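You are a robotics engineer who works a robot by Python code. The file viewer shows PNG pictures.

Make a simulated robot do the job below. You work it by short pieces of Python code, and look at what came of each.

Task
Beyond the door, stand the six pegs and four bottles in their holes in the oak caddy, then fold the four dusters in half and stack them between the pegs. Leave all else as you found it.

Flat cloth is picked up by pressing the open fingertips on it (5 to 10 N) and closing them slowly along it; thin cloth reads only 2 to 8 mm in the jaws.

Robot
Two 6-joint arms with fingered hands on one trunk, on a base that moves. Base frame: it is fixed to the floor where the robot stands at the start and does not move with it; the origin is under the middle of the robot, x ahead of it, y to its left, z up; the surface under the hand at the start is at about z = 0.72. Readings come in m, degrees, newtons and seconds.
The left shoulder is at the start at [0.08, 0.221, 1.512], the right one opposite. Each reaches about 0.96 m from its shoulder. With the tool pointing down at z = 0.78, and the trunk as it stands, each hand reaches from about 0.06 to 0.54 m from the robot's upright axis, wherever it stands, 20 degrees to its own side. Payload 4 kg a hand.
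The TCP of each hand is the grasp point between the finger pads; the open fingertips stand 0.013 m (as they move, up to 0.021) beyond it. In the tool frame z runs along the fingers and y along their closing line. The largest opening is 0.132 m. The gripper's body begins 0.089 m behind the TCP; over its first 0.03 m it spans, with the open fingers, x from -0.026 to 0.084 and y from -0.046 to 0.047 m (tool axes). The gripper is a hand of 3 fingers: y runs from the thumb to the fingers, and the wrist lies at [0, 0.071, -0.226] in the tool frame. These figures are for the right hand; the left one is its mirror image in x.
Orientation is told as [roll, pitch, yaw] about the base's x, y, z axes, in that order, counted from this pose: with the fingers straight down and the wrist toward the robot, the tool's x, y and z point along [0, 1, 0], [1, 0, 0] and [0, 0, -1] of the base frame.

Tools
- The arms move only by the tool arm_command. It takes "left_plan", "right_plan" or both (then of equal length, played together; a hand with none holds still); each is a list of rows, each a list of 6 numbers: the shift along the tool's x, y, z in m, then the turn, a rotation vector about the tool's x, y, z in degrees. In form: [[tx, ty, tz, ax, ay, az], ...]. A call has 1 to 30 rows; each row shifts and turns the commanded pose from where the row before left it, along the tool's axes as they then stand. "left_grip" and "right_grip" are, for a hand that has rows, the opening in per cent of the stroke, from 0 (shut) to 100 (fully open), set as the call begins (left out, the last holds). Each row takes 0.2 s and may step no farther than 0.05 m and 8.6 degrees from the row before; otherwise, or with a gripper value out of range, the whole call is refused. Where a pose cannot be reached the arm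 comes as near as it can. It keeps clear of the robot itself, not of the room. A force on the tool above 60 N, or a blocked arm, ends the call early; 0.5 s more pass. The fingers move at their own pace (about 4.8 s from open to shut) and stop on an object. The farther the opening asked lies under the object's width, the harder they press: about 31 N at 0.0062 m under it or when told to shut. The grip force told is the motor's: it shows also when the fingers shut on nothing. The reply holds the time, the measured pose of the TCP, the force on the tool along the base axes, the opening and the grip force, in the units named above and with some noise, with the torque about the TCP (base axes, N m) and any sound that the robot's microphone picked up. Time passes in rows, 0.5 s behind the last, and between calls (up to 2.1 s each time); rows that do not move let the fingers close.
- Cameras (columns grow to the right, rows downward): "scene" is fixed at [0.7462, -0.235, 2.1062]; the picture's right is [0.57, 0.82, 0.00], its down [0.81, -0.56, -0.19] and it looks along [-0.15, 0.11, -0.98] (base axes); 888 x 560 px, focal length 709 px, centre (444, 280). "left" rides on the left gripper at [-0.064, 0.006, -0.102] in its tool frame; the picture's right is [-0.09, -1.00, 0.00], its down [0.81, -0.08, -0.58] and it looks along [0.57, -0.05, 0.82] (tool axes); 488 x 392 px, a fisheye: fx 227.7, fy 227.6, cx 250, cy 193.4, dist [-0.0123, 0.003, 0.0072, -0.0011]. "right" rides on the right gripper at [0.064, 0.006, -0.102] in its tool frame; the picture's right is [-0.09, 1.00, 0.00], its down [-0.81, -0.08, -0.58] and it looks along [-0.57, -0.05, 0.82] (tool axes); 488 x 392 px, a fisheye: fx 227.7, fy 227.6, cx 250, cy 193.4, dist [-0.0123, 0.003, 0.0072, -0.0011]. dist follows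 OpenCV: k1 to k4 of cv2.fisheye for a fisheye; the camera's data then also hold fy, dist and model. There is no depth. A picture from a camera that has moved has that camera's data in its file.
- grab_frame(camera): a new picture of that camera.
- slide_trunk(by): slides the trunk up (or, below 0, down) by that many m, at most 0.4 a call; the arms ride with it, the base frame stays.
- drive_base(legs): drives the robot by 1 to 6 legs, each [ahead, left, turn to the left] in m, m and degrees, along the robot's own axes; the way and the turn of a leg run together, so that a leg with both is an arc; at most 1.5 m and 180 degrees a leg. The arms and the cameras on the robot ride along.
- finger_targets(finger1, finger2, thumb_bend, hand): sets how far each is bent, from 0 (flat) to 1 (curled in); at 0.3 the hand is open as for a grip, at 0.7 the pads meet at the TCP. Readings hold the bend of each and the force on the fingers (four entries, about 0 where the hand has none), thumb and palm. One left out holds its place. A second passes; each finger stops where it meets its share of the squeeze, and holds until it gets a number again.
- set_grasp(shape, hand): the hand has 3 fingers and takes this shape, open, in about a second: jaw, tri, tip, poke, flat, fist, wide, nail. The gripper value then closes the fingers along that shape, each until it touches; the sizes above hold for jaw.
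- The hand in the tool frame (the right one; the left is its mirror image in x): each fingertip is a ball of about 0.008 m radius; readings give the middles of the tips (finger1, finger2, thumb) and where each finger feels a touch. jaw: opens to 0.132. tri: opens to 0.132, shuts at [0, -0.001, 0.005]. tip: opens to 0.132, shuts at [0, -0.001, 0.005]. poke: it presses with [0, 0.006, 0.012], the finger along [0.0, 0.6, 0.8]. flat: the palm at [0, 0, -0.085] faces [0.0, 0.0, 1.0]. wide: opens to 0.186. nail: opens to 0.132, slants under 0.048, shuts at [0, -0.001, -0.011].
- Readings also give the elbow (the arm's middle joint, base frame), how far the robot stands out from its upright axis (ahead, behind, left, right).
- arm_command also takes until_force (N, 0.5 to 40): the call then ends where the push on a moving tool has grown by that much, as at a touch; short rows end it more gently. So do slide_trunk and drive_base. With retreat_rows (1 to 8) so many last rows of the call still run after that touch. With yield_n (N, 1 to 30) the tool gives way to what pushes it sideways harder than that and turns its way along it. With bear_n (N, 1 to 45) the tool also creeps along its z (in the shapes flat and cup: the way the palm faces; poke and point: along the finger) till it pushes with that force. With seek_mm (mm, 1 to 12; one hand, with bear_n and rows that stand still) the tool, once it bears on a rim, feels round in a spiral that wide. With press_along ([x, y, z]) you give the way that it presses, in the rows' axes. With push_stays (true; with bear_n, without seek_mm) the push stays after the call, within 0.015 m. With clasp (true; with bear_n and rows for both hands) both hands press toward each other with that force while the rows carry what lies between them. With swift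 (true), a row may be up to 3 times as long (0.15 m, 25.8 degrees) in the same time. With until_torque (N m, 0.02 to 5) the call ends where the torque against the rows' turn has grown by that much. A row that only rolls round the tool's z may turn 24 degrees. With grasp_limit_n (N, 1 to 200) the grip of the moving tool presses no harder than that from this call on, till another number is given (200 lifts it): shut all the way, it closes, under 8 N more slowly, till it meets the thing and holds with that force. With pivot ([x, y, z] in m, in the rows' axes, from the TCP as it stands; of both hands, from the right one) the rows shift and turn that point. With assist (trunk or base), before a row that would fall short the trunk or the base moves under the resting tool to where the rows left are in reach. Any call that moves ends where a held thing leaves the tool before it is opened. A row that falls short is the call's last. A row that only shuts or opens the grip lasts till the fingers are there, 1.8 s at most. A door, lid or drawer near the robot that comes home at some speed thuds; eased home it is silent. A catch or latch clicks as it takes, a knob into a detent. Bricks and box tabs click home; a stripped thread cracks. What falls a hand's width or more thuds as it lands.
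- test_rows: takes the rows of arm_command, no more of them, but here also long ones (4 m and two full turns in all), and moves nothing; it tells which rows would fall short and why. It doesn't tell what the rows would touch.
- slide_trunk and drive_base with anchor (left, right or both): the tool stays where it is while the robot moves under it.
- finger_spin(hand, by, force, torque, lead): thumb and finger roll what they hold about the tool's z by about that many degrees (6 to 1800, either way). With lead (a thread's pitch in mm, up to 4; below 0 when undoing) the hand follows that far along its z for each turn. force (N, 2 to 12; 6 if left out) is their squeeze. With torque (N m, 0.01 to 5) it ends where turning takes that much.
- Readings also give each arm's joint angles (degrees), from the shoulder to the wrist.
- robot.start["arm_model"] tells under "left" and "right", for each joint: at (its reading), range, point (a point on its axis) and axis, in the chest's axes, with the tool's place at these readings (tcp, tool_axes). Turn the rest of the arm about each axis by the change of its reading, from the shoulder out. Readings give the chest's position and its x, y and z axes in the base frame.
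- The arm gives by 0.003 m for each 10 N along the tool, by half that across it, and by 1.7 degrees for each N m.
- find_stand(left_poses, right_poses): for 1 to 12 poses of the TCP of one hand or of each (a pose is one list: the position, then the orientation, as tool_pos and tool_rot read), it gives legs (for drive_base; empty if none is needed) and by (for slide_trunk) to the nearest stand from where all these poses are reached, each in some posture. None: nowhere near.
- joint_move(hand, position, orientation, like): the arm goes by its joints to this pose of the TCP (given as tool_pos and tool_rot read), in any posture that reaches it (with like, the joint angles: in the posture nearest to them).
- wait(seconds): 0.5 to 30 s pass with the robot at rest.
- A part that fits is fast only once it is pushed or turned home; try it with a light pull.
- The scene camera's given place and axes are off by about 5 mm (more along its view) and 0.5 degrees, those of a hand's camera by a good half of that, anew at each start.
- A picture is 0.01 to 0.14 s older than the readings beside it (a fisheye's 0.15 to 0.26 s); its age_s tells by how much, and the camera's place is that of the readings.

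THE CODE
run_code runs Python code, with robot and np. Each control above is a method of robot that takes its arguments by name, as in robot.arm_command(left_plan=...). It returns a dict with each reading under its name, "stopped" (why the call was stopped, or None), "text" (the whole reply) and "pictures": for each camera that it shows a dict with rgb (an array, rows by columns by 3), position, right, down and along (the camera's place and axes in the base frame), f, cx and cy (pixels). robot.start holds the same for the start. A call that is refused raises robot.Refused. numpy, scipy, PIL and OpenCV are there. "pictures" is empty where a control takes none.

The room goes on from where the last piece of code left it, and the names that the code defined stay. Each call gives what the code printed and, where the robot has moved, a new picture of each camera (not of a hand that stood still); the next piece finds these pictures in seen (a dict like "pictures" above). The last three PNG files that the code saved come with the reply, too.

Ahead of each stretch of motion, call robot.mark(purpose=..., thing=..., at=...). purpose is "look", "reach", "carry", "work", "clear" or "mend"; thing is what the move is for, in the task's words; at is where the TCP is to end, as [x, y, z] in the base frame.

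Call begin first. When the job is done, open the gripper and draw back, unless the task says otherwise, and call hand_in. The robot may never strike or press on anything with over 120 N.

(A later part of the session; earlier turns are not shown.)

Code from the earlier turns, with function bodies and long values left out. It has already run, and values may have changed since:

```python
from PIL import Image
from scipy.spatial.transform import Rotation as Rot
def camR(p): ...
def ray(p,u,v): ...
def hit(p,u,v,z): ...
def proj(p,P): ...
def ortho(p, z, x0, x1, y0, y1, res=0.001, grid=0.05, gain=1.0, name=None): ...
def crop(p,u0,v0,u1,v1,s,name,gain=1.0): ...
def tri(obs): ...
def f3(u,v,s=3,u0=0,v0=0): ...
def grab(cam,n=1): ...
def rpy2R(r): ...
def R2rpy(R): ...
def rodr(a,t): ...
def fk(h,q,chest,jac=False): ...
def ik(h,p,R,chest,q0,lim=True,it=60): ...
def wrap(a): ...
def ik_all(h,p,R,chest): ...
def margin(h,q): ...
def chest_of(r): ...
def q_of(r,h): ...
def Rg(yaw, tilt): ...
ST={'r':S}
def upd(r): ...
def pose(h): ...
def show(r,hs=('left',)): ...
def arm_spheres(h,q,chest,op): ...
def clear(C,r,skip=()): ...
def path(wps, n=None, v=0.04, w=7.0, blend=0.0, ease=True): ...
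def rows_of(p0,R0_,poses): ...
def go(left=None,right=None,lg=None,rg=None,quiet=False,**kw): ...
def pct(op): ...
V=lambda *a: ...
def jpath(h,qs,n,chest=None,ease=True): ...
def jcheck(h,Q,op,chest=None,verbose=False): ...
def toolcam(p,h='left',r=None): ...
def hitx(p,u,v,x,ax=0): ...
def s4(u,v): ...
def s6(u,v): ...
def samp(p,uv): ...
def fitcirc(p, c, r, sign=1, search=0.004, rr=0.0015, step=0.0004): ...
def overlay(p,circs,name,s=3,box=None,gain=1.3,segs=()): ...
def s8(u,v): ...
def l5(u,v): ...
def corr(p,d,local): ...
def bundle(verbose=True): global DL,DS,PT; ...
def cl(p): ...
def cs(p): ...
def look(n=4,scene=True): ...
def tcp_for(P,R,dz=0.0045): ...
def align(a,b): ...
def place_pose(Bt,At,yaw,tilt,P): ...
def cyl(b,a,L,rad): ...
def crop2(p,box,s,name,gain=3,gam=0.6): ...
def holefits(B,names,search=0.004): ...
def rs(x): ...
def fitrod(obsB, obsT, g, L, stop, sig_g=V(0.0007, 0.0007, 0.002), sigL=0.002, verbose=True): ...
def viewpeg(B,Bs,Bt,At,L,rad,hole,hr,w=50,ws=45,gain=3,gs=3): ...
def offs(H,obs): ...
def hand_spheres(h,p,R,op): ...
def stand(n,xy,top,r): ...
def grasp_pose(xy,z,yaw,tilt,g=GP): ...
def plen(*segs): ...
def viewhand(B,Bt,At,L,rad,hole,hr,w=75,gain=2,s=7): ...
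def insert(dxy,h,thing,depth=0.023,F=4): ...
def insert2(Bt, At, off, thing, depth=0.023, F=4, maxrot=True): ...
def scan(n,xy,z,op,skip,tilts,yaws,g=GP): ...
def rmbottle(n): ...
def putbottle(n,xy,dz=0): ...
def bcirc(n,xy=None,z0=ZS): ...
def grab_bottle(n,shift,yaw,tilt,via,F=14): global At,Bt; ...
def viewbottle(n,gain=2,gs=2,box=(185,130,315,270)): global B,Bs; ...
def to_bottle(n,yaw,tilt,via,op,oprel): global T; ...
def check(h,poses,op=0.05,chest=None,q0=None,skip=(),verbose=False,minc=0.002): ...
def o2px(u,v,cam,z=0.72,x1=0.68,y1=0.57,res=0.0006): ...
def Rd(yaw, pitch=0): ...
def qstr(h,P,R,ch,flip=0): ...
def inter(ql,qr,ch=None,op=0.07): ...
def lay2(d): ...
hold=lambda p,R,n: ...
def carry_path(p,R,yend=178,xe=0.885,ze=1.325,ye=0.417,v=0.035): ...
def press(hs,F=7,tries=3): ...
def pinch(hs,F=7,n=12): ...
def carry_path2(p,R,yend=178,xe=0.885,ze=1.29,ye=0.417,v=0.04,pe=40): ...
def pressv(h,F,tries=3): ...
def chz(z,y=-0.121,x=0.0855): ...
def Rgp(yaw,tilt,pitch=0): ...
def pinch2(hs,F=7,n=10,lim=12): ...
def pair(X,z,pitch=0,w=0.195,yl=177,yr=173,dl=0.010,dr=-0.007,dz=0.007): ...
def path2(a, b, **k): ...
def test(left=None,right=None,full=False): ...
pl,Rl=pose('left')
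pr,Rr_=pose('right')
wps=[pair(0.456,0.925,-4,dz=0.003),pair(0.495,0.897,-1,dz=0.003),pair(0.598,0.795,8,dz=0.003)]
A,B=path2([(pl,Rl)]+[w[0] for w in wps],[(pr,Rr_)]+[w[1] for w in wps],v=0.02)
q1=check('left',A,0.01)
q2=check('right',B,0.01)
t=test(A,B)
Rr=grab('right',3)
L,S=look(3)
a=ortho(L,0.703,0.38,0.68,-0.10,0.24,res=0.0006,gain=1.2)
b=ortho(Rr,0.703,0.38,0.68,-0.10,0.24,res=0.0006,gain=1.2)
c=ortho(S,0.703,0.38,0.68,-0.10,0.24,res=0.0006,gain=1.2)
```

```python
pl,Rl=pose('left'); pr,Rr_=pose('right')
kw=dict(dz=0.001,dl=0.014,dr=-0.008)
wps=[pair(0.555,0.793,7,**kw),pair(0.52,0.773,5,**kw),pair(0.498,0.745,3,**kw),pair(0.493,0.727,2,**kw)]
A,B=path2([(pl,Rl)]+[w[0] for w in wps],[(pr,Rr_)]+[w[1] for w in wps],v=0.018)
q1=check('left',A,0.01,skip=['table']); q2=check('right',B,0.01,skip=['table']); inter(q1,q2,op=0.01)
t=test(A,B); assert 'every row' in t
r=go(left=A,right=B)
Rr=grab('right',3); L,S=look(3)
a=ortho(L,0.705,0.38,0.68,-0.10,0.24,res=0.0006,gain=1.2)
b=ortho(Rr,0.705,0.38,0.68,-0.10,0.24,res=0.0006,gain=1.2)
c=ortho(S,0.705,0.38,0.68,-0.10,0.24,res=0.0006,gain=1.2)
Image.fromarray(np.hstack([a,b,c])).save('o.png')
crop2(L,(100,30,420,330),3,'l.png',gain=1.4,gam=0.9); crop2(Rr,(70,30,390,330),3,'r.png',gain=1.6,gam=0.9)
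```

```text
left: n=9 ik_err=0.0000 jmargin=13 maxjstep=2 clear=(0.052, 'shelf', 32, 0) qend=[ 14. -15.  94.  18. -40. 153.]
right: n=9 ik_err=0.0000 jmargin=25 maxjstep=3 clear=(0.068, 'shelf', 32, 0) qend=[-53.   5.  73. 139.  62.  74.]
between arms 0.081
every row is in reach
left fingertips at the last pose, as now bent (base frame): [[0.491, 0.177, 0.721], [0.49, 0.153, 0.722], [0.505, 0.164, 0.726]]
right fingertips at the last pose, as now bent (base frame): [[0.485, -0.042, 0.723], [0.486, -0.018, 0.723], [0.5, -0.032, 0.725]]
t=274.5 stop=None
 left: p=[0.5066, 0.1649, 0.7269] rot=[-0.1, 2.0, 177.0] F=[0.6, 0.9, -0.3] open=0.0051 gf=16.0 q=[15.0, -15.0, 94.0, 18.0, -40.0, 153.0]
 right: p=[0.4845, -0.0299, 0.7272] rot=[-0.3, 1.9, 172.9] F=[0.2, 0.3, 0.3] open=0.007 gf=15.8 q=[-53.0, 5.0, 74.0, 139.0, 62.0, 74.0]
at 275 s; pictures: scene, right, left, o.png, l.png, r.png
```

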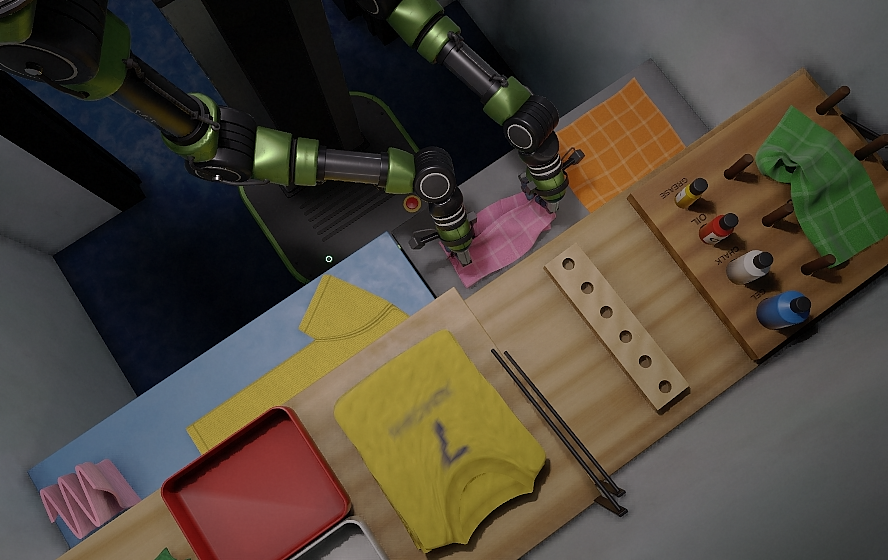

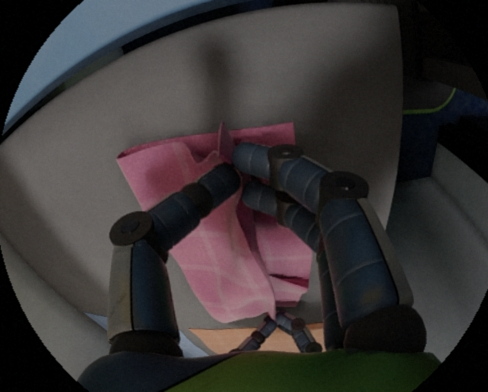

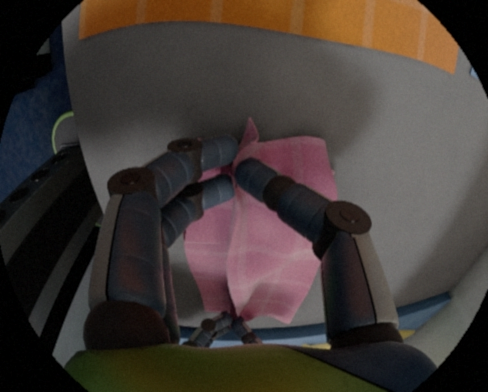

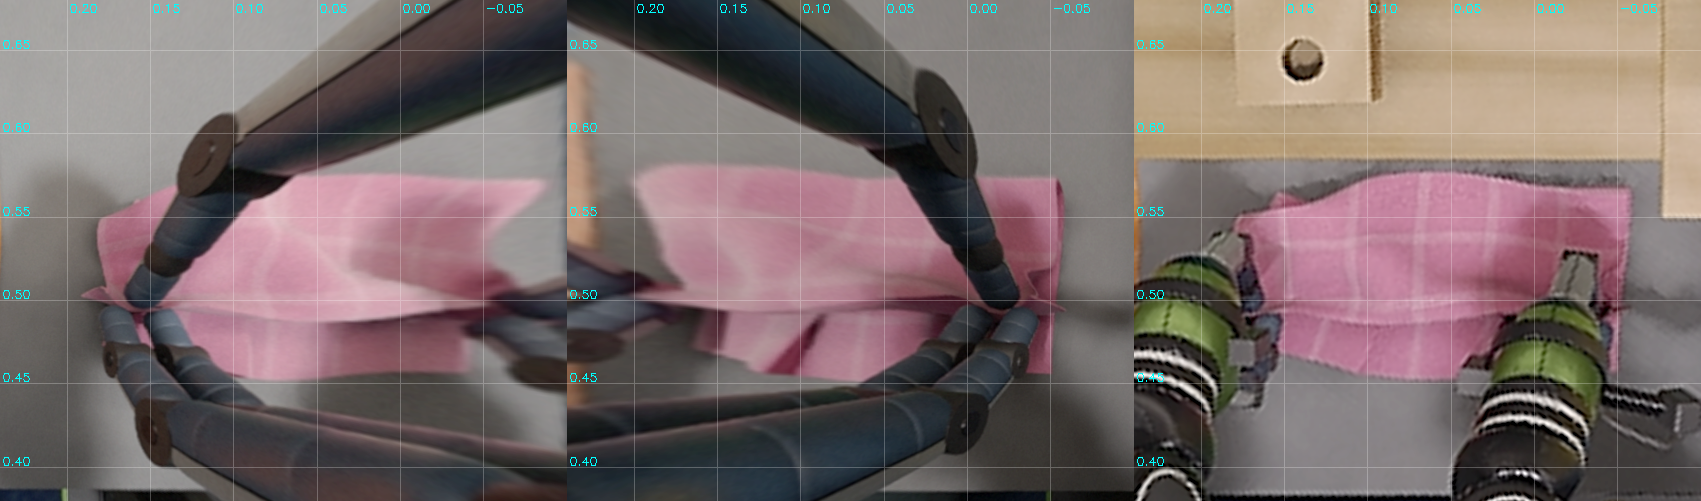

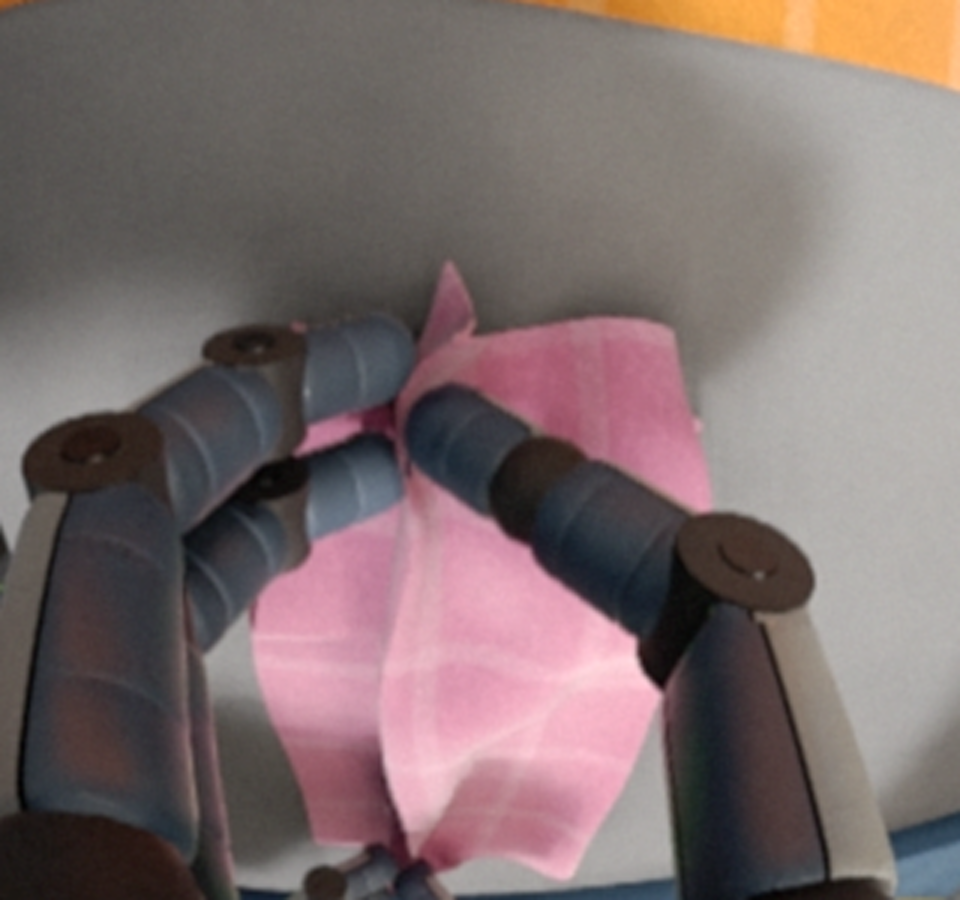

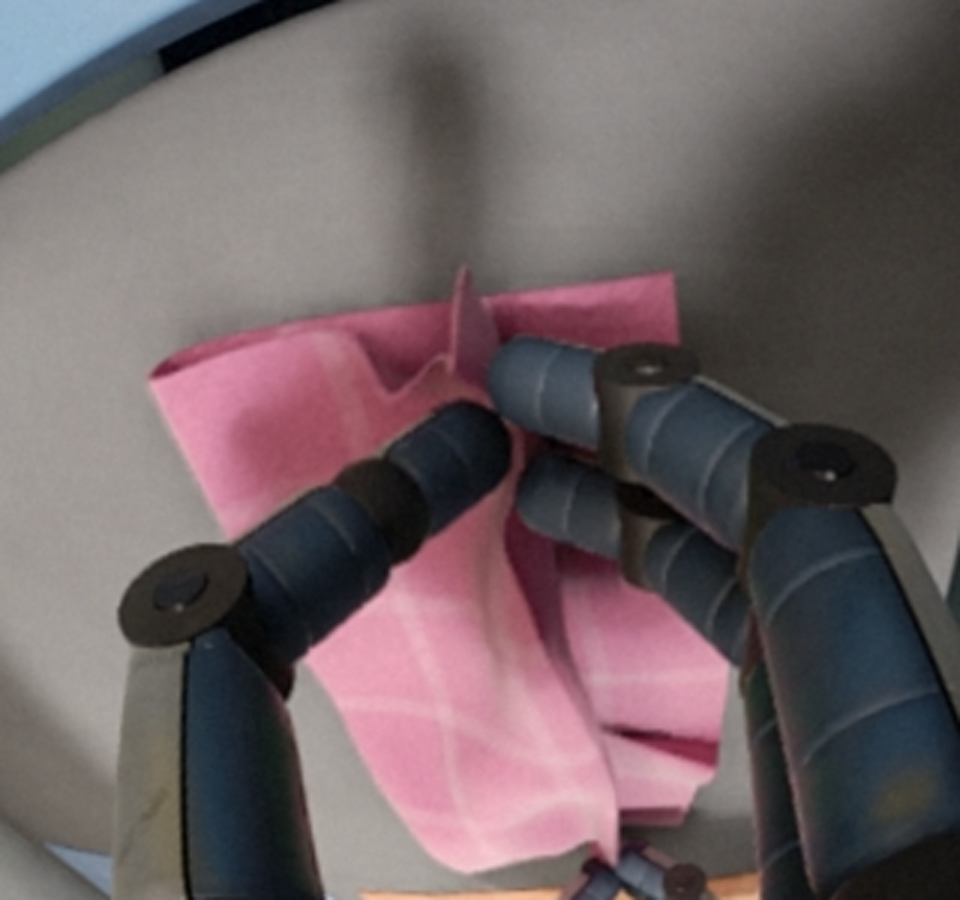

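```python
pl,Rl=pose('left'); pr,Rr_=pose('right')
w=pair(0.496,0.7185,0,**kw)
A,B=path2([(pl,Rl),w[0]],[(pr,Rr_),w[1]],n=2)
r=go(left=A,right=B)
robot.mark(purpose='clear',thing='folded pink duster',at=[0.515,0.152,0.765])
pl,Rl=pose('left'); pr,Rr_=pose('right')
A=hold(pl,Rl,5)+path([(pl,Rl),(pl+V(0,0,0.03),Rl),(V(0.515,0.152,0.765),Rd(176))],n=7,blend=0.5)
B=hold(pr,Rr_,5)+path([(pr,Rr_),(pr+V(0,-0.003,0.035),Rr_),(V(0.45,-0.16,0.83),Rd(178))],n=7,blend=0.5)
q1=check('left',A,0.04,skip=['table']); q2=check('right',B,0.04,skip=['table']); inter(q1,q2,op=0.04)
t=test(A,B); assert 'every row' in t
r=go(left=A,right=B,lg=pct(0.042),rg=pct(0.046))
Rr=grab('right',3); L,S=look(4)
a=ortho(L,0.705,0.40,0.64,-0.08,0.22,res=0.0005,gain=1.2)
c=ortho(S,0.705,0.40,0.64,-0.08,0.22,res=0.0005,gain=1.2)
Image.fromarray(np.hstack([a,c])).save('o.png')
crop2(L,(100,30,420,330),3,'l.png',gain=1.4,gam=0.9); crop2(Rr,(100,120,340,340),4,'r.png',gain=1.6,gam=0.9)
```

```text
t=275.6 stop=None
 left: p=[0.5101, 0.1636, 0.7186] rot=[0.3, 0.1, 177.0] F=[0.6, -0.2, -0.4] open=0.0047 gf=15.9 q=[14.0, -13.0, 92.0, 17.0, -41.0, 154.0]
 right: p=[0.4891, -0.0305, 0.719] rot=[0.2, 0.0, 173.0] F=[-0.3, 1.0, 3.9] open=0.007 gf=16.0 q=[-52.0, 7.0, 71.0, 141.0, 61.0, 73.0]
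left: n=12 ik_err=0.0000 jmargin=12 maxjstep=2 clear=(0.118, 'shelf', 32, 11) qend=[ 11. -14. 100.  13. -48. 160.]
right: n=12 ik_err=0.0000 jmargin=12 maxjstep=8 clear=(0.134, 'shelf', 25, 9) qend=[-40. -15. 112. 152.  68.  46.]
between arms 0.082
every row is in reach
left fingertips at the last pose, as now bent (base frame): [[0.5, 0.165, 0.76], [0.498, 0.141, 0.76], [0.512, 0.152, 0.763]]
right fingertips at the last pose, as now bent (base frame): [[0.45, -0.172, 0.825], [0.449, -0.148, 0.825], [0.463, -0.161, 0.826]]
t=280.5 stop=None
 left: p=[0.515, 0.1515, 0.7642] rot=[-0.3, -0.1, 175.8] F=[1.4, 1.8, -1.8] open=0.0417 gf=0.1 q=[12.0, -14.0, 101.0, 13.0, -48.0, 159.0]
 right: p=[0.4491, -0.1604, 0.828] rot=[-0.2, 0.0, 177.6] F=[0.2, 0.6, -0.7] open=0.0449 gf=0.0 q=[-41.0, -15.0, 112.0, 152.0, 68.0, 47.0]
at 280 s; pictures: scene, right, left, o.png, l.png, r.png
```

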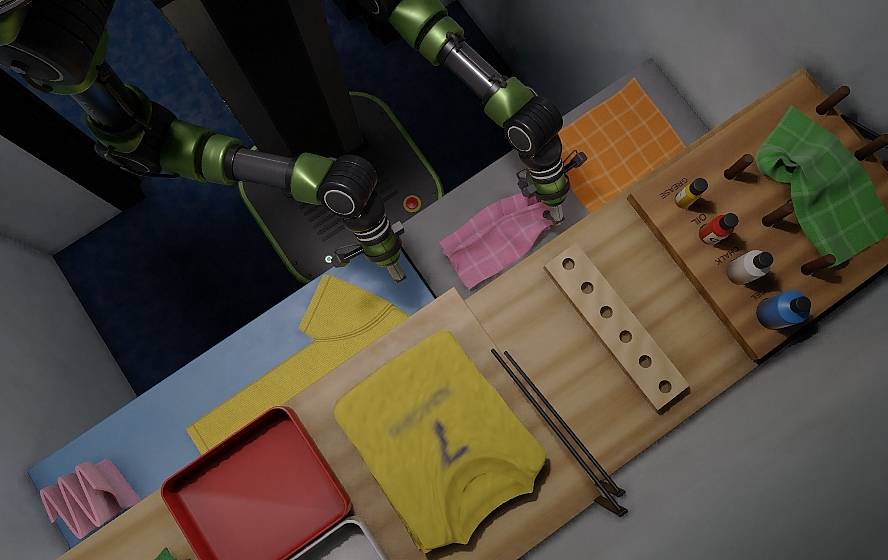

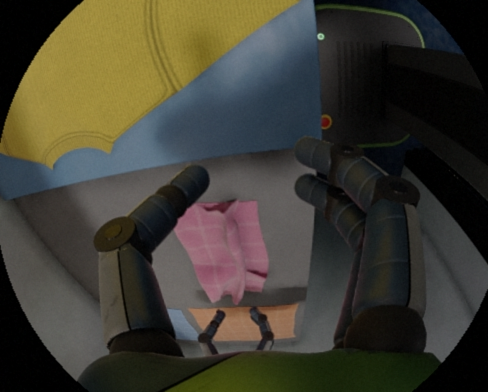

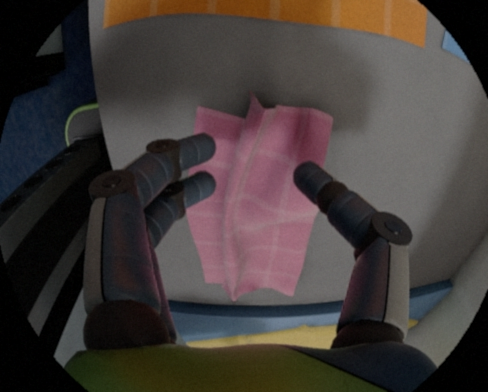

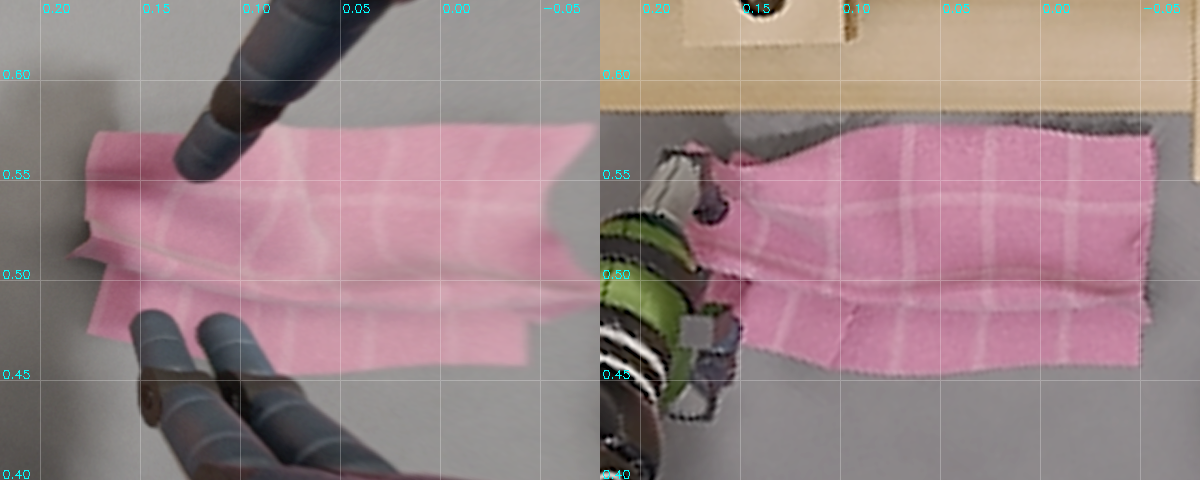

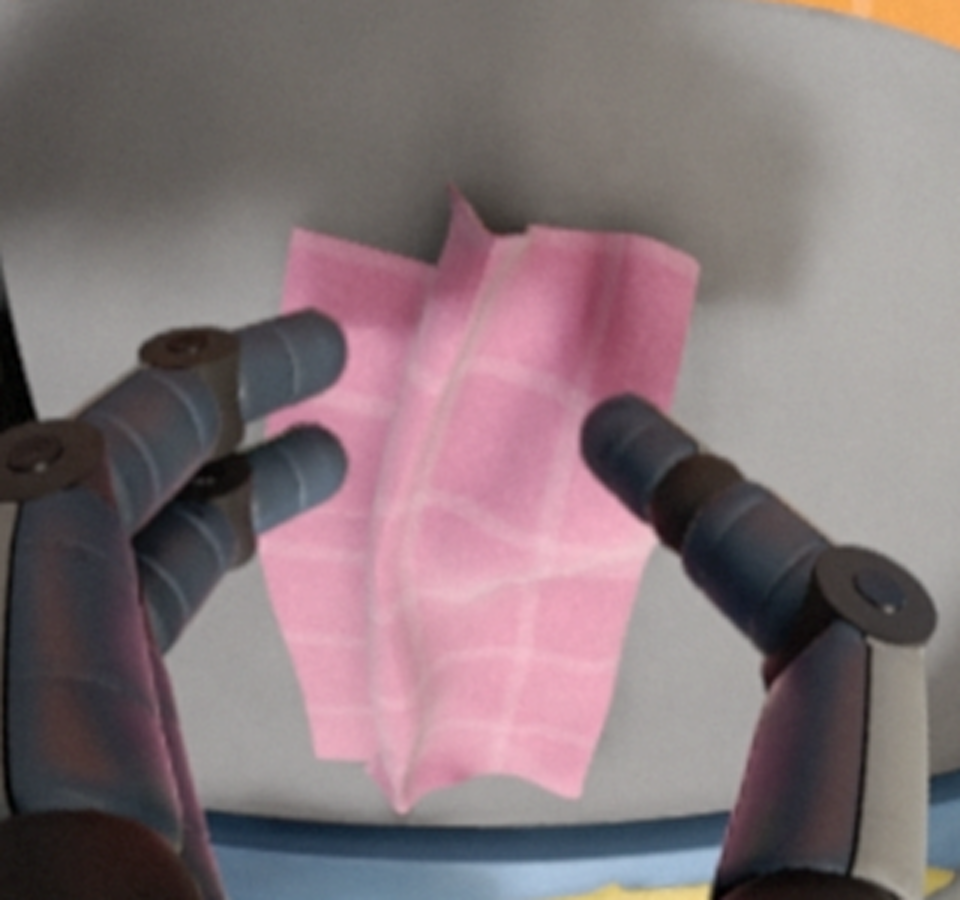

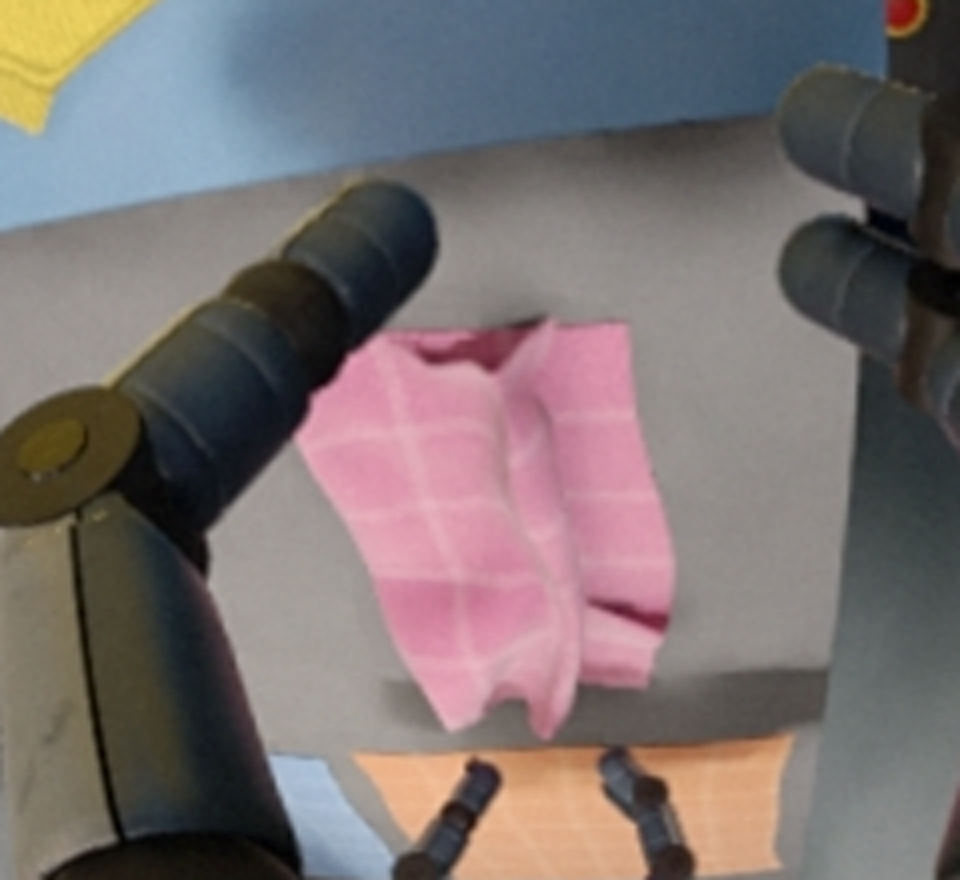

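```python
robot.mark(purpose='reach',thing='folded pink duster (left end)',at=[0.523,0.144,0.716])
pl,Rl=pose('left')
A=path([(pl,Rl),(V(0.5225,0.144,0.74),Rd(176)),(V(0.5225,0.144,0.7185),Rd(176))],n=4,blend=0.3)
r=go(left=A)
r=press(['left'],8)
L=look(3,False); crop2(L,(100,30,420,330),2.5,'l0.png',gain=1.4,gam=0.9)
r=pinch2(['left'],8,n=9,lim=16)
L,S=look(3); crop2(L,(100,30,420,330),2.5,'l.png',gain=1.4,gam=0.9)
Rr=grab('right',3); crop2(Rr,(100,120,340,340),4,'r.png',gain=1.6,gam=0.9)
```

```text
t=281.7 stop=None
 left: p=[0.5226, 0.1438, 0.7189] rot=[0.0, 0.0, 176.1] F=[0.9, 1.8, -0.4] open=0.0417 gf=0.0 q=[10.0, -12.0, 91.0, 13.0, -41.0, 159.0]
press [7.9] [0.7157]
t=286.5 stop=None
 left: p=[0.5246, 0.1439, 0.7137] rot=[-0.2, 0.6, 176.1] F=[1.7, 2.0, 8.3] open=0.0133 gf=15.8 q=[10.0, -11.0, 90.0, 14.0, -39.0, 159.0]
[[-0.0119, 0.0012, 0.0033], [0.0121, 0.0027, 0.0015], [0.0, -0.0157, 0.0009]]
at 287 s; pictures: scene, left, l0.png, l.png, r.png
```

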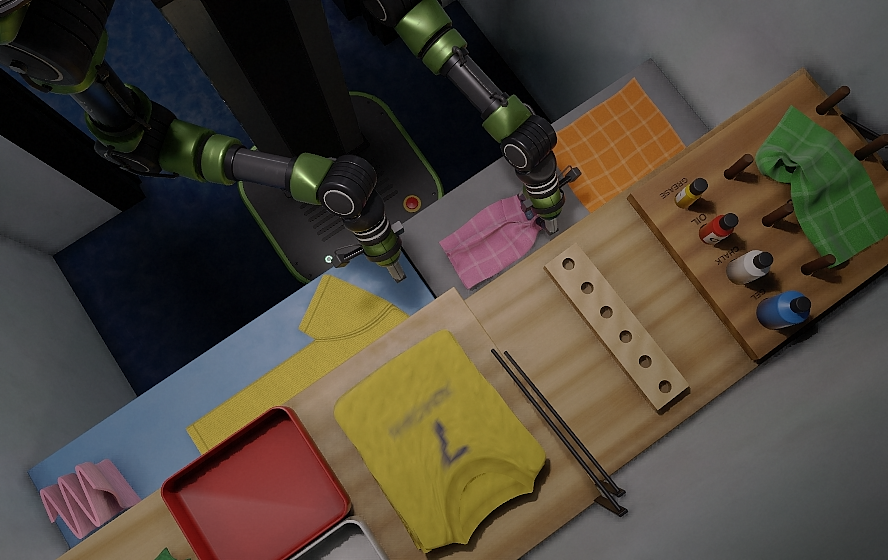

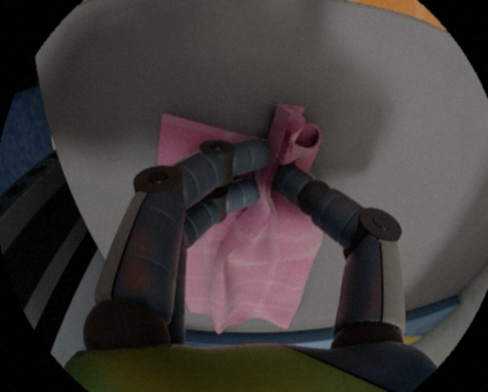

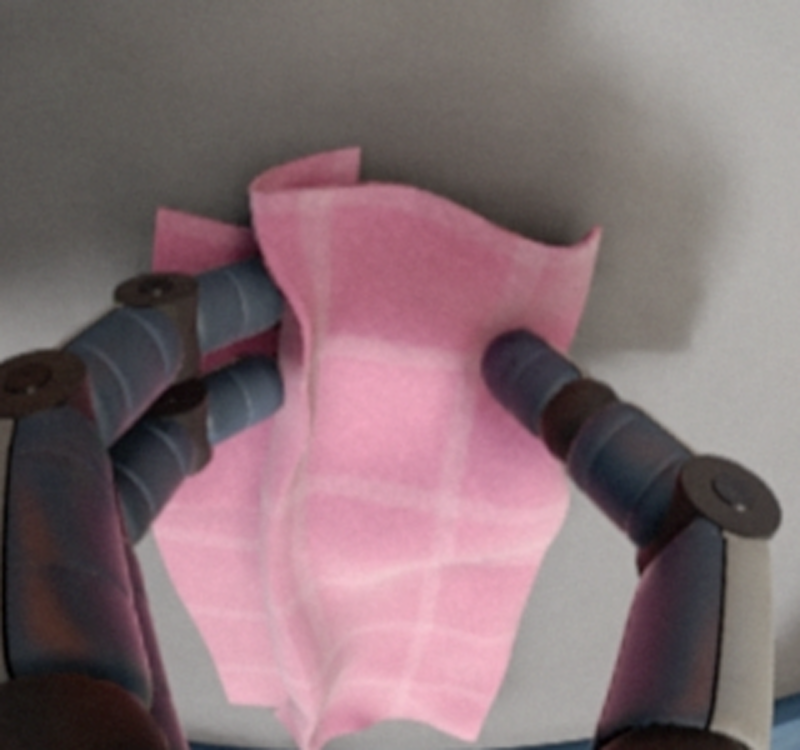

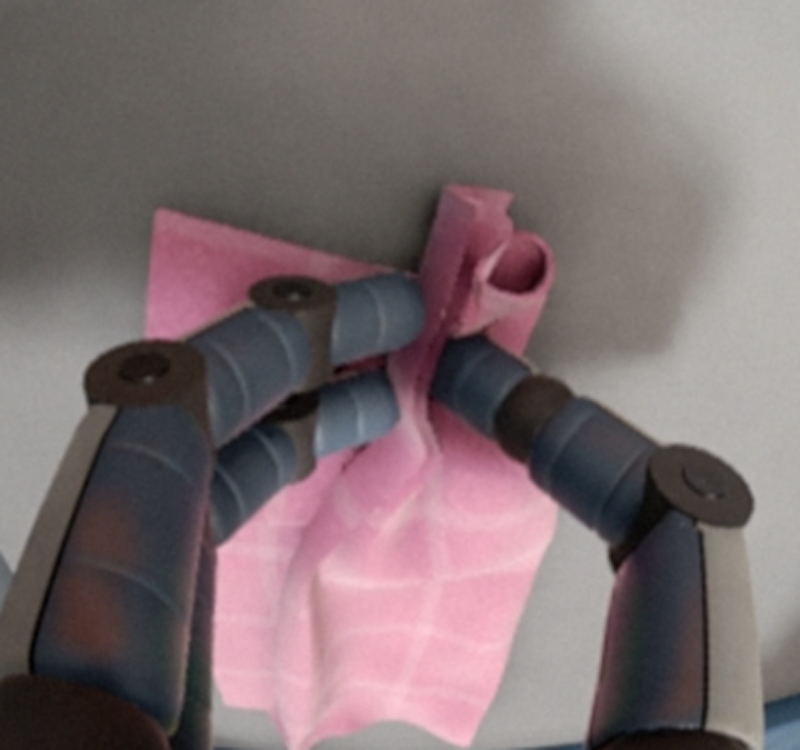

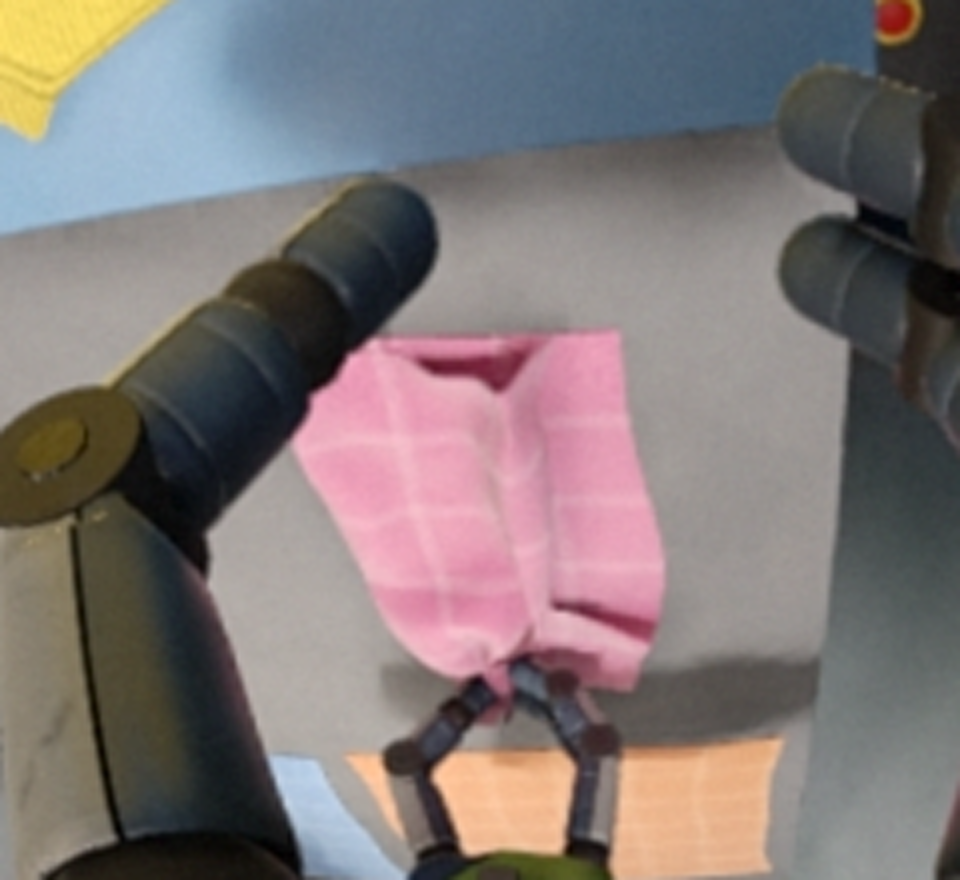

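```python
import time
ch=chest_of(ST['r']); q=q_of(ST['r'],'left'); p,R=pose('left')
t0=time.time()
for i in range(50): ik('left',p+V(0.02,0,0.03),R,ch,q)
t1=time.time()
for i in range(50): clear(*arm_spheres('left',q,ch,0.02))
print((t1-t0)/50,(time.time()-t1)/50)
import os; print(os.cpu_count())
L,S=look(4)
Image.fromarray(np.hstack([ortho(S,z,-0.35,0.5,-0.55,0.35,res=0.002,grid=0.1,gain=2.5) for z in (0.2,0.3)])).save('o.png')
```

```text
0.0005220699310302734 0.0005720853805541992
2
at 287 s; pictures: o.png
```

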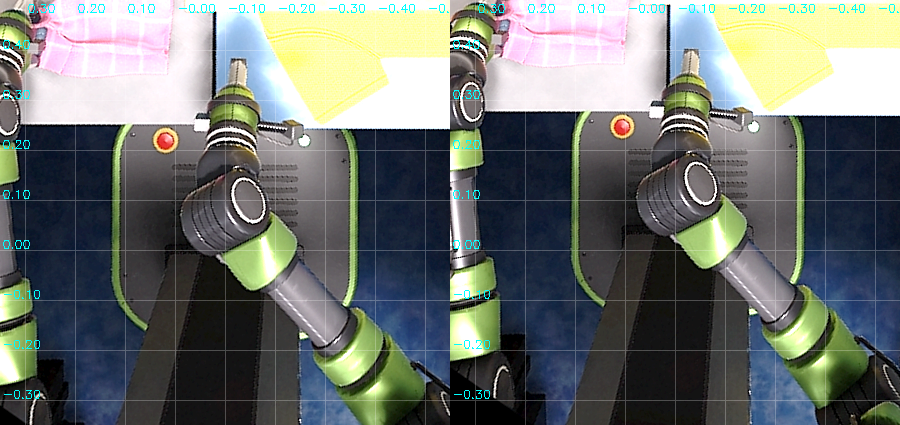

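```python
def chest4(bx,by,hd,z):
    Rz=rpy2R([0,0,hd])@rpy2R([0,0,0]).T
    return (V(bx+0.002,by+0.003,z),Rz)
def Rw(yaw,lx,ly):
    # upright hand at yaw, then leaned in world axes: wrist toward -x by lx, toward -y by ly
    return Rot.from_rotvec(np.radians([ly,-lx,0])).as_matrix()@Rd(yaw)
print((Rw(90,30,0)@V(0,0,-1)).round(2),(Rw(90,0,30)@V(0,0,-1)).round(2), chest4(0,0,20,1)[1].round(2))
def trunk_clear(C,r,ch):
    # proxy for the robot's own trunk and mast
    l=(C-ch[0])@ch[1]; idx=np.r_[0:35,42:56]
    l=l[idx]; rr=r[idx]
    d=np.linalg.norm(np.maximum(np.maximum(V(-0.22,-0.125,-1.2)-l,l-V(0.0,0.125,0.1)),0),axis=1)-rr
    return d.min()
SEED={('left',0):[15,40,90,30,-90,90],('right',0):[-40,40,80,-10,-90,-60],('right',1):[-45,30,80,140,90,120]}
def solve(h,br,p,R,ch):
    sol=ik_all(h,p,R,ch)
    if not sol: return None
    return sol[br]
def evalX(x,case,lay,s,full=False,h0=1.09):
    bx,by,hd,cz,yl,lxl,lyl,yr,lxr,lyr=x
    ch=chest4(bx,by,hd,cz); xn,xf=0.79-s/2,0.79+s/2
    xl,xr,br=(xf,xn,1) if case=='CW' else (xn,xf,0)
    ys=(0.37,0.45) if lay=='wall' else (0.465,0.39)
    out=[];info=[]
    for y,z,op in ((ys[0],h0+0.135,0.005),(ys[1],h0+0.02,0.005)):
        sp=[]
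        for h,b,xx,R in (('left',0,xl,Rw(90+yl,lxl,lyl)),('right',br,xr,Rw(90+yr,lxr,lyr))):
            q=solve(h,b,V(xx,y,z),R,ch)
            if q is None: return -1
            C,r=arm_spheres(h,q,ch,op); c=clear(C,r,skip=['caddy']); m=margin(h,q)
            tc=trunk_clear(C,r,ch)
            out+=[c[0]+(0.012 if c[2]<24 else 0),m*0.003,tc+0.02,(q[2]-15)*0.003]; sp.append((C,r)); info.append((h,q.round(0),round(c[0],3),c[1:],round(tc,3)))
        d=(np.linalg.norm(sp[0][0][:,None]-sp[1][0][None],axis=2)-sp[0][1][:,None]-sp[1][1][None]).min(); out.append(d*0.8); info.append(round(d,3))
    if full: print(np.round(x,3)); [print('  ',i) for i in info]
    return min(out)-0.00006*np.abs(x[4:]).sum()
lo=np.array([0.0,0.17,-0.01,1.25,-30,-20,-25,-30,-20,-25]); hi=np.array([0.32,0.215,0.01,1.58,30,50,30,30,50,30])
def cem(f,lo,hi,n=60,it=14,seed=0):
    g=np.random.default_rng(seed); X=lo+(hi-lo)*g.random((n*3,len(lo))); F=np.array([f(x) for x in X])
    for k in range(it):
        e=np.argsort(-F)[:12]; mu=X[e].mean(0); Cv=np.cov(X[e].T)*1.3+np.diag(((hi-lo)*0.02)**2)
        Xn=np.clip(g.multivariate_normal(mu,Cv,n),lo,hi); X=np.vstack([X[e],Xn]); F=np.r_[F[e],[f(x) for x in Xn]]
    i=F.argmax(); return X[i],F[i]
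t0=time.time()
for case,s in (('CW',0.17),('CCW',0.19)):
    for lay in ('wall','inner'):
        x,f=cem(lambda x:evalX(x,case,lay,s),lo,hi,n=40,it=10); print(case,lay,round(f,4),round(time.time()-t0)); evalX(x,case,lay,s,True)
```

```text
[-0.5   0.    0.87] [ 0.   -0.5   0.87] [[ 0.94 -0.34  0.  ]
 [ 0.34  0.94  0.  ]
 [ 0.    0.    1.  ]]
CW wall -0.0005 6
[1.0000e-03 2.0100e-01 3.0000e-03 1.3320e+00 9.3800e-01 3.8345e+01
 7.1430e+00 1.1541e+01 3.3542e+01 3.0000e+01]
   ('left', array([ -1.,  67.,  61.,  33., -90.,  90.]), np.float64(0.055), ('wallF', 15), np.float64(0.387))
   ('right', array([-35.,  59.,  80., 147., 110., 107.]), np.float64(0.077), ('hR0', 22), np.float64(0.296))
   0.009
   ('left', array([  6.,  57.,  61.,  37., -86.,  79.]), np.float64(0.008), ('wallL', 34), np.float64(0.372))
   ('right', array([-41.,  55.,  66., 146.,  97., 122.]), np.float64(0.026), ('hL0', 13), np.float64(0.266))
   0.008
CW inner -0.0048 12
[ 5.2000e-02  1.9900e-01 -3.0000e-03  1.4310e+00  3.7850e+00  2.2683e+01
  8.9870e+00  1.1192e+01  7.0970e+00  3.0000e+01]
   ('left', array([   7.,   61.,   61.,   34., -100.,   92.]), np.float64(0.001), ('wallL', 34), np.float64(0.384))
   ('right', array([-39.,  68.,  48., 163., 112., 115.]), np.float64(0.064), ('wallL', 11), np.float64(0.299))
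   0.0
   ('left', array([  0.,  52.,  59.,  31., -88.,  91.]), np.float64(0.008), ('hR2', 19), np.float64(0.348))
   ('right', array([-34.,  51.,  64., 164., 109., 111.]), np.float64(-0.008), ('hR0', 19), np.float64(0.278))
   0.006
CCW wall 0.014 21
[ 2.0700e-01  2.0900e-01  1.0000e-03  1.5800e+00 -7.8800e+00  3.6834e+01
  1.2518e+01  1.4983e+01  1.4594e+01  2.5938e+01]
   ('left', array([  -9.,   -4.,  139.,   24., -102.,   90.]), np.float64(0.061), ('wallL', 35), np.float64(0.071))
   ('right', array([ -33.,   46.,   67.,  -24., -100.,  -72.]), np.float64(0.048), ('wallF', 15), np.float64(0.264))
   0.026
   ('left', array([  8., -13., 126.,  31., -88.,  68.]), np.float64(0.023), ('hL0', 12), np.float64(0.035))
   ('right', array([-39.,  58.,  24., -26., -74., -53.]), np.float64(0.024), ('hL2', 13), np.float64(0.28))
   0.074
CCW inner 0.0153 28
[  0.182   0.196  -0.      1.578   2.653  50.     18.16  -18.529  36.205
  20.346]
   ('left', array([ 11., -12., 138.,  32., -84.,  72.]), np.float64(0.031), ('wallL', 34), np.float64(0.038))
   ('right', array([-43.,  61.,  34., -27., -93., -21.]), np.float64(0.043), ('wallF', 15), np.float64(0.27))
   0.037
   ('left', array([ -6., -19., 124.,  24., -58.,  76.]), np.float64(0.013), ('hR0', 20), np.float64(0.044))
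   ('right', array([-38.,  47.,  43., -27., -85., -23.]), np.float64(0.012), ('hR2', 20), np.float64(0.253))
   0.041
at 287 s; pictures: none, as the robot has not moved
```

```python
def pairX(c,th,s,o):
    # c: middle of the fold; th: turn of the fold from along y (0) to along x (90); o: (dyaw,lx,ly) of left, right
    d=V(-np.sin(np.radians(th)),np.cos(np.radians(th)),0)
    return (c+d*s/2,Rw(th+o[0],o[1],o[2])),(c-d*s/2,Rw(th+o[3],o[4],o[5]))
def score(pl,pr,ch,skip=('caddy','table'),op=0.005,full=False,tipb=0.012):
    out=[];info=[];sp=[]
    for h,(p,R) in (('left',pl),('right',pr)):
        q=solve(h,0,p,R,ch)
        if q is None: return -1
        C,r=arm_spheres(h,q,ch,op); c=clear(C,r,skip=skip); m=margin(h,q); tc=trunk_clear(C,r,ch)
        c2=clear(C[24:],r[24:])[0]
        out+=[c[0]+(tipb if c[2]<24 else 0),c2,m*0.003,tc+0.02,(q[2]-15)*0.002]; sp.append((C,r)); info.append(f'{h[0]} {q.round(0)} {c[0]:.3f} {c[1:]} tr {tc:.3f}')
    d=(np.linalg.norm(sp[0][0][:,None]-sp[1][0][None],axis=2)-sp[0][1][:,None]-sp[1][1][None]).min(); out.append(d); info.append(f'inter {d:.3f}')
    if full: print('   ',' | '.join(info))
    return min(out)
olo=np.array([-25,-20,-20,-25,-20,-20.]); ohi=np.array([25,55,35,25,55,35.])
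def best_o(c,th,s,ch,o0=None,cap=0.035,lam=0.00012,it=7):
    o0=np.zeros(6) if o0 is None else o0
    f=lambda o:min(score(*pairX(c,th,s,o),ch),cap)-lam*np.abs(o-o0).sum()
    o,v=cem(f,olo,ohi,n=30,it=it); print(c,th,'o',o.round(0),round(score(*pairX(c,th,s,o),ch),3)); score(*pairX(c,th,s,o),ch,full=True); return o
for bx in (0.17,0.21):
    print('bx',bx)
    for cz in (1.34,1.42):
        ch=chest4(bx,0.2,0,cz); print(cz); score(*pairX(V(0.53,0.367,0.715),0,0.194,[-10,0,0,-10,0,0]),ch,full=True,op=0.04)
        score(*pairX(V(0.51,0.36,0.85),0,0.194,[-10,22,0,-10,22,0]),ch,full=True)
    ch=chest4(bx,0.2,0,1.58); o=None
    for c,th in ((V(0.53,0.36,1.08),0),(V(0.58,0.36,1.22),10),(V(0.66,0.37,1.28),45),(V(0.79,0.37,1.26),90),(V(0.79,0.37,1.22),90),(V(0.79,0.45,1.11),90)):
        o=best_o(c,th,0.19,ch,o)
L,S=look(4); Rr=grab('right',6)
crop2(Rr,(280,0,488,392),2.5,'r.png',gain=4,gam=0.6); crop2(L,(0,0,200,392),2.5,'l.png',gain=4,gam=0.6)
```

```text
bx 0.17
1.34
    l [   4.   -5.   97.  -12. -131.  -19.] 0.022 ('shelf', 34) tr 0.070 | r [ -38.   10.   80.   32. -116.   56.] 0.022 ('shelf', 34) tr 0.101 | inter 0.028
    l [   5.  -19.  134.  -11. -132.  -19.] 0.057 ('wallL', 34) tr 0.030 | r [ -48.   -0.  117.   21. -122.   67.] 0.087 ('shelf', 34) tr 0.062 | inter 0.028
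1.42
    l [   4.   -2.   81.  -10. -118.  -16.] 0.022 ('shelf', 34) tr 0.081 | r [ -38.   13.   62.   29. -103.   48.] 0.022 ('shelf', 34) tr 0.116 | inter 0.028
    l [   5.  -21.  122.   -9. -118.  -16.] 0.057 ('wallL', 34) tr 0.029 | r [ -48.   -3.  106.   19. -109.   62.] 0.087 ('shelf', 34) tr 0.061 | inter 0.028
[0.53 0.36 1.08] 0 o [ 0. 55.  8. -0. 28. 30.] 0.035
    l [ -1. -39. 135.  -8. -82.   4.] 0.067 ('wallL', 41) tr 0.038 | r [ -34.  -13.  121.   31. -102.   32.] 0.079 ('shelf', 15) tr 0.062 | inter 0.083
[0.58 0.36 1.22] 10 o [ -4.  55.  -6. -13.  37.  27.] -0.014
    l [  19.  -23.  152.   15. -117.   -8.] 0.019 ('wallL', 34) tr 0.002 | r [ -32.    2.  132.   29. -119.   43.] 0.094 ('yellowcap', 15) tr 0.078 | inter 0.094
[0.66 0.37 1.28] 45 o [ 3. 54. -3.  5. 49. 25.] -0.018
    l [  22.  -12.  153.   46. -121.   43.] 0.002 ('wallL', 34) tr 0.032 | r [ -40.   21.  115.  -21. -120.  -16.] 0.111 ('yellowcap', 19) tr 0.146 | inter 0.091
[0.79 0.37 1.26] 90 o [ 2. 38. -5.  7. 23. 26.] 0.035
    l [  6.   1. 135.  49. -97.  96.] 0.042 ('wallL', 34) tr 0.100 | r [-34.  50.  63. -27. -99. -62.] 0.046 ('wallF', 15) tr 0.278 | inter 0.050
[0.79 0.37 1.22] 90 o [ 2. 39. -3.  8. 26. 22.] 0.039
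    l [  5.  -4. 132.  46. -91.  90.] 0.049 ('wallL', 34) tr 0.074 | r [-35.  48.  59. -31. -94. -59.] 0.047 ('wallF', 15) tr 0.267 | inter 0.039
[0.79 0.45 1.11] 90 o [ 2. 47. 15.  0. 35. 32.] 0.034
    l [  9. -15. 122.  35. -70.  65.] 0.022 ('hL0', 13) tr 0.029 | r [-40.  51.  33. -30. -67. -30.] 0.028 ('hL2', 5) tr 0.259 | inter 0.041
bx 0.21
1.34
    l [   5.  -11.  103.  -13. -131.  -20.] 0.022 ('shelf', 34) tr 0.045 | r [ -41.    5.   86.   34. -115.   59.] 0.022 ('shelf', 34) tr 0.079 | inter 0.028
    l [   6.  -26.  139.  -11. -130.  -20.] 0.057 ('wallL', 34) tr 0.025 | r [ -53.   -4.  121.   21. -121.   72.] 0.087 ('shelf', 34) tr 0.059 | inter 0.028
1.42
    l [   5.   -8.   87.  -11. -118.  -17.] 0.022 ('shelf', 34) tr 0.053 | r [ -42.    8.   69.   31. -103.   51.] 0.022 ('shelf', 34) tr 0.089 | inter 0.028
    l [   6.  -28.  127.   -9. -115.  -17.] 0.057 ('wallL', 34) tr 0.023 | r [ -53.   -7.  110.   19. -108.   67.] 0.087 ('shelf', 34) tr 0.059 | inter 0.028
[0.53 0.36 1.08] 0 o [-4. 41. 15. -4. 25. 24.] 0.027
    l [ -13.  -36.  138.  -16. -104.   12.] 0.027 ('wallL', 41) tr 0.054 | r [ -41.  -14.  125.   30. -105.   45.] 0.080 ('shelf', 15) tr 0.062 | inter 0.063
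[0.58 0.36 1.22] 10 o [-11.  55.  28.  -5.  53.  11.] -0.012
    l [ -29.  -29.  151.  -35. -119.   20.] -0.004 ('wallL', 41) tr 0.064 | r [ -55.   -3.  135.   -8. -119.   44.] 0.099 ('yellowcap', 15) tr 0.058 | inter 0.018
[0.66 0.37 1.28] 45 o [13. 55. -7. 12. 54. 22.] -0.025
    l [  34.  -20.  155.   60. -119.   44.] -0.021 ('wallL', 34) tr -0.014 | r [ -47.   16.  120.  -34. -120.  -19.] 0.111 ('yellowcap', 19) tr 0.112 | inter 0.079
[0.79 0.37 1.26] 90 o [ 19.  55. -14.  15.  36.  21.] 0.022
    l [ 14. -20. 140.  68. -70.  81.] 0.022 ('wallL', 34) tr 0.015 | r [-40.  38.  80. -43. -95. -63.] 0.048 ('wallF', 15) tr 0.217 | inter 0.031
[0.79 0.37 1.22] 90 o [  9.  55. -10.   5.  45.  25.] 0.031
    l [ 12. -21. 136.  63. -71.  70.] 0.031 ('wallL', 34) tr 0.017 | r [-41.  32.  81. -41. -89. -45.] 0.047 ('wallF', 15) tr 0.193 | inter 0.031
[0.79 0.45 1.11] 90 o [ 1. 54. 16.  5. 33. 33.] 0.035
    l [ 10. -25. 126.  39. -61.  54.] 0.024 ('hL0', 13) tr 0.015 | r [-42.  42.  50. -30. -74. -37.] 0.028 ('hL2', 13) tr 0.224 | inter 0.051
at 287 s; pictures: r.png, l.png
```

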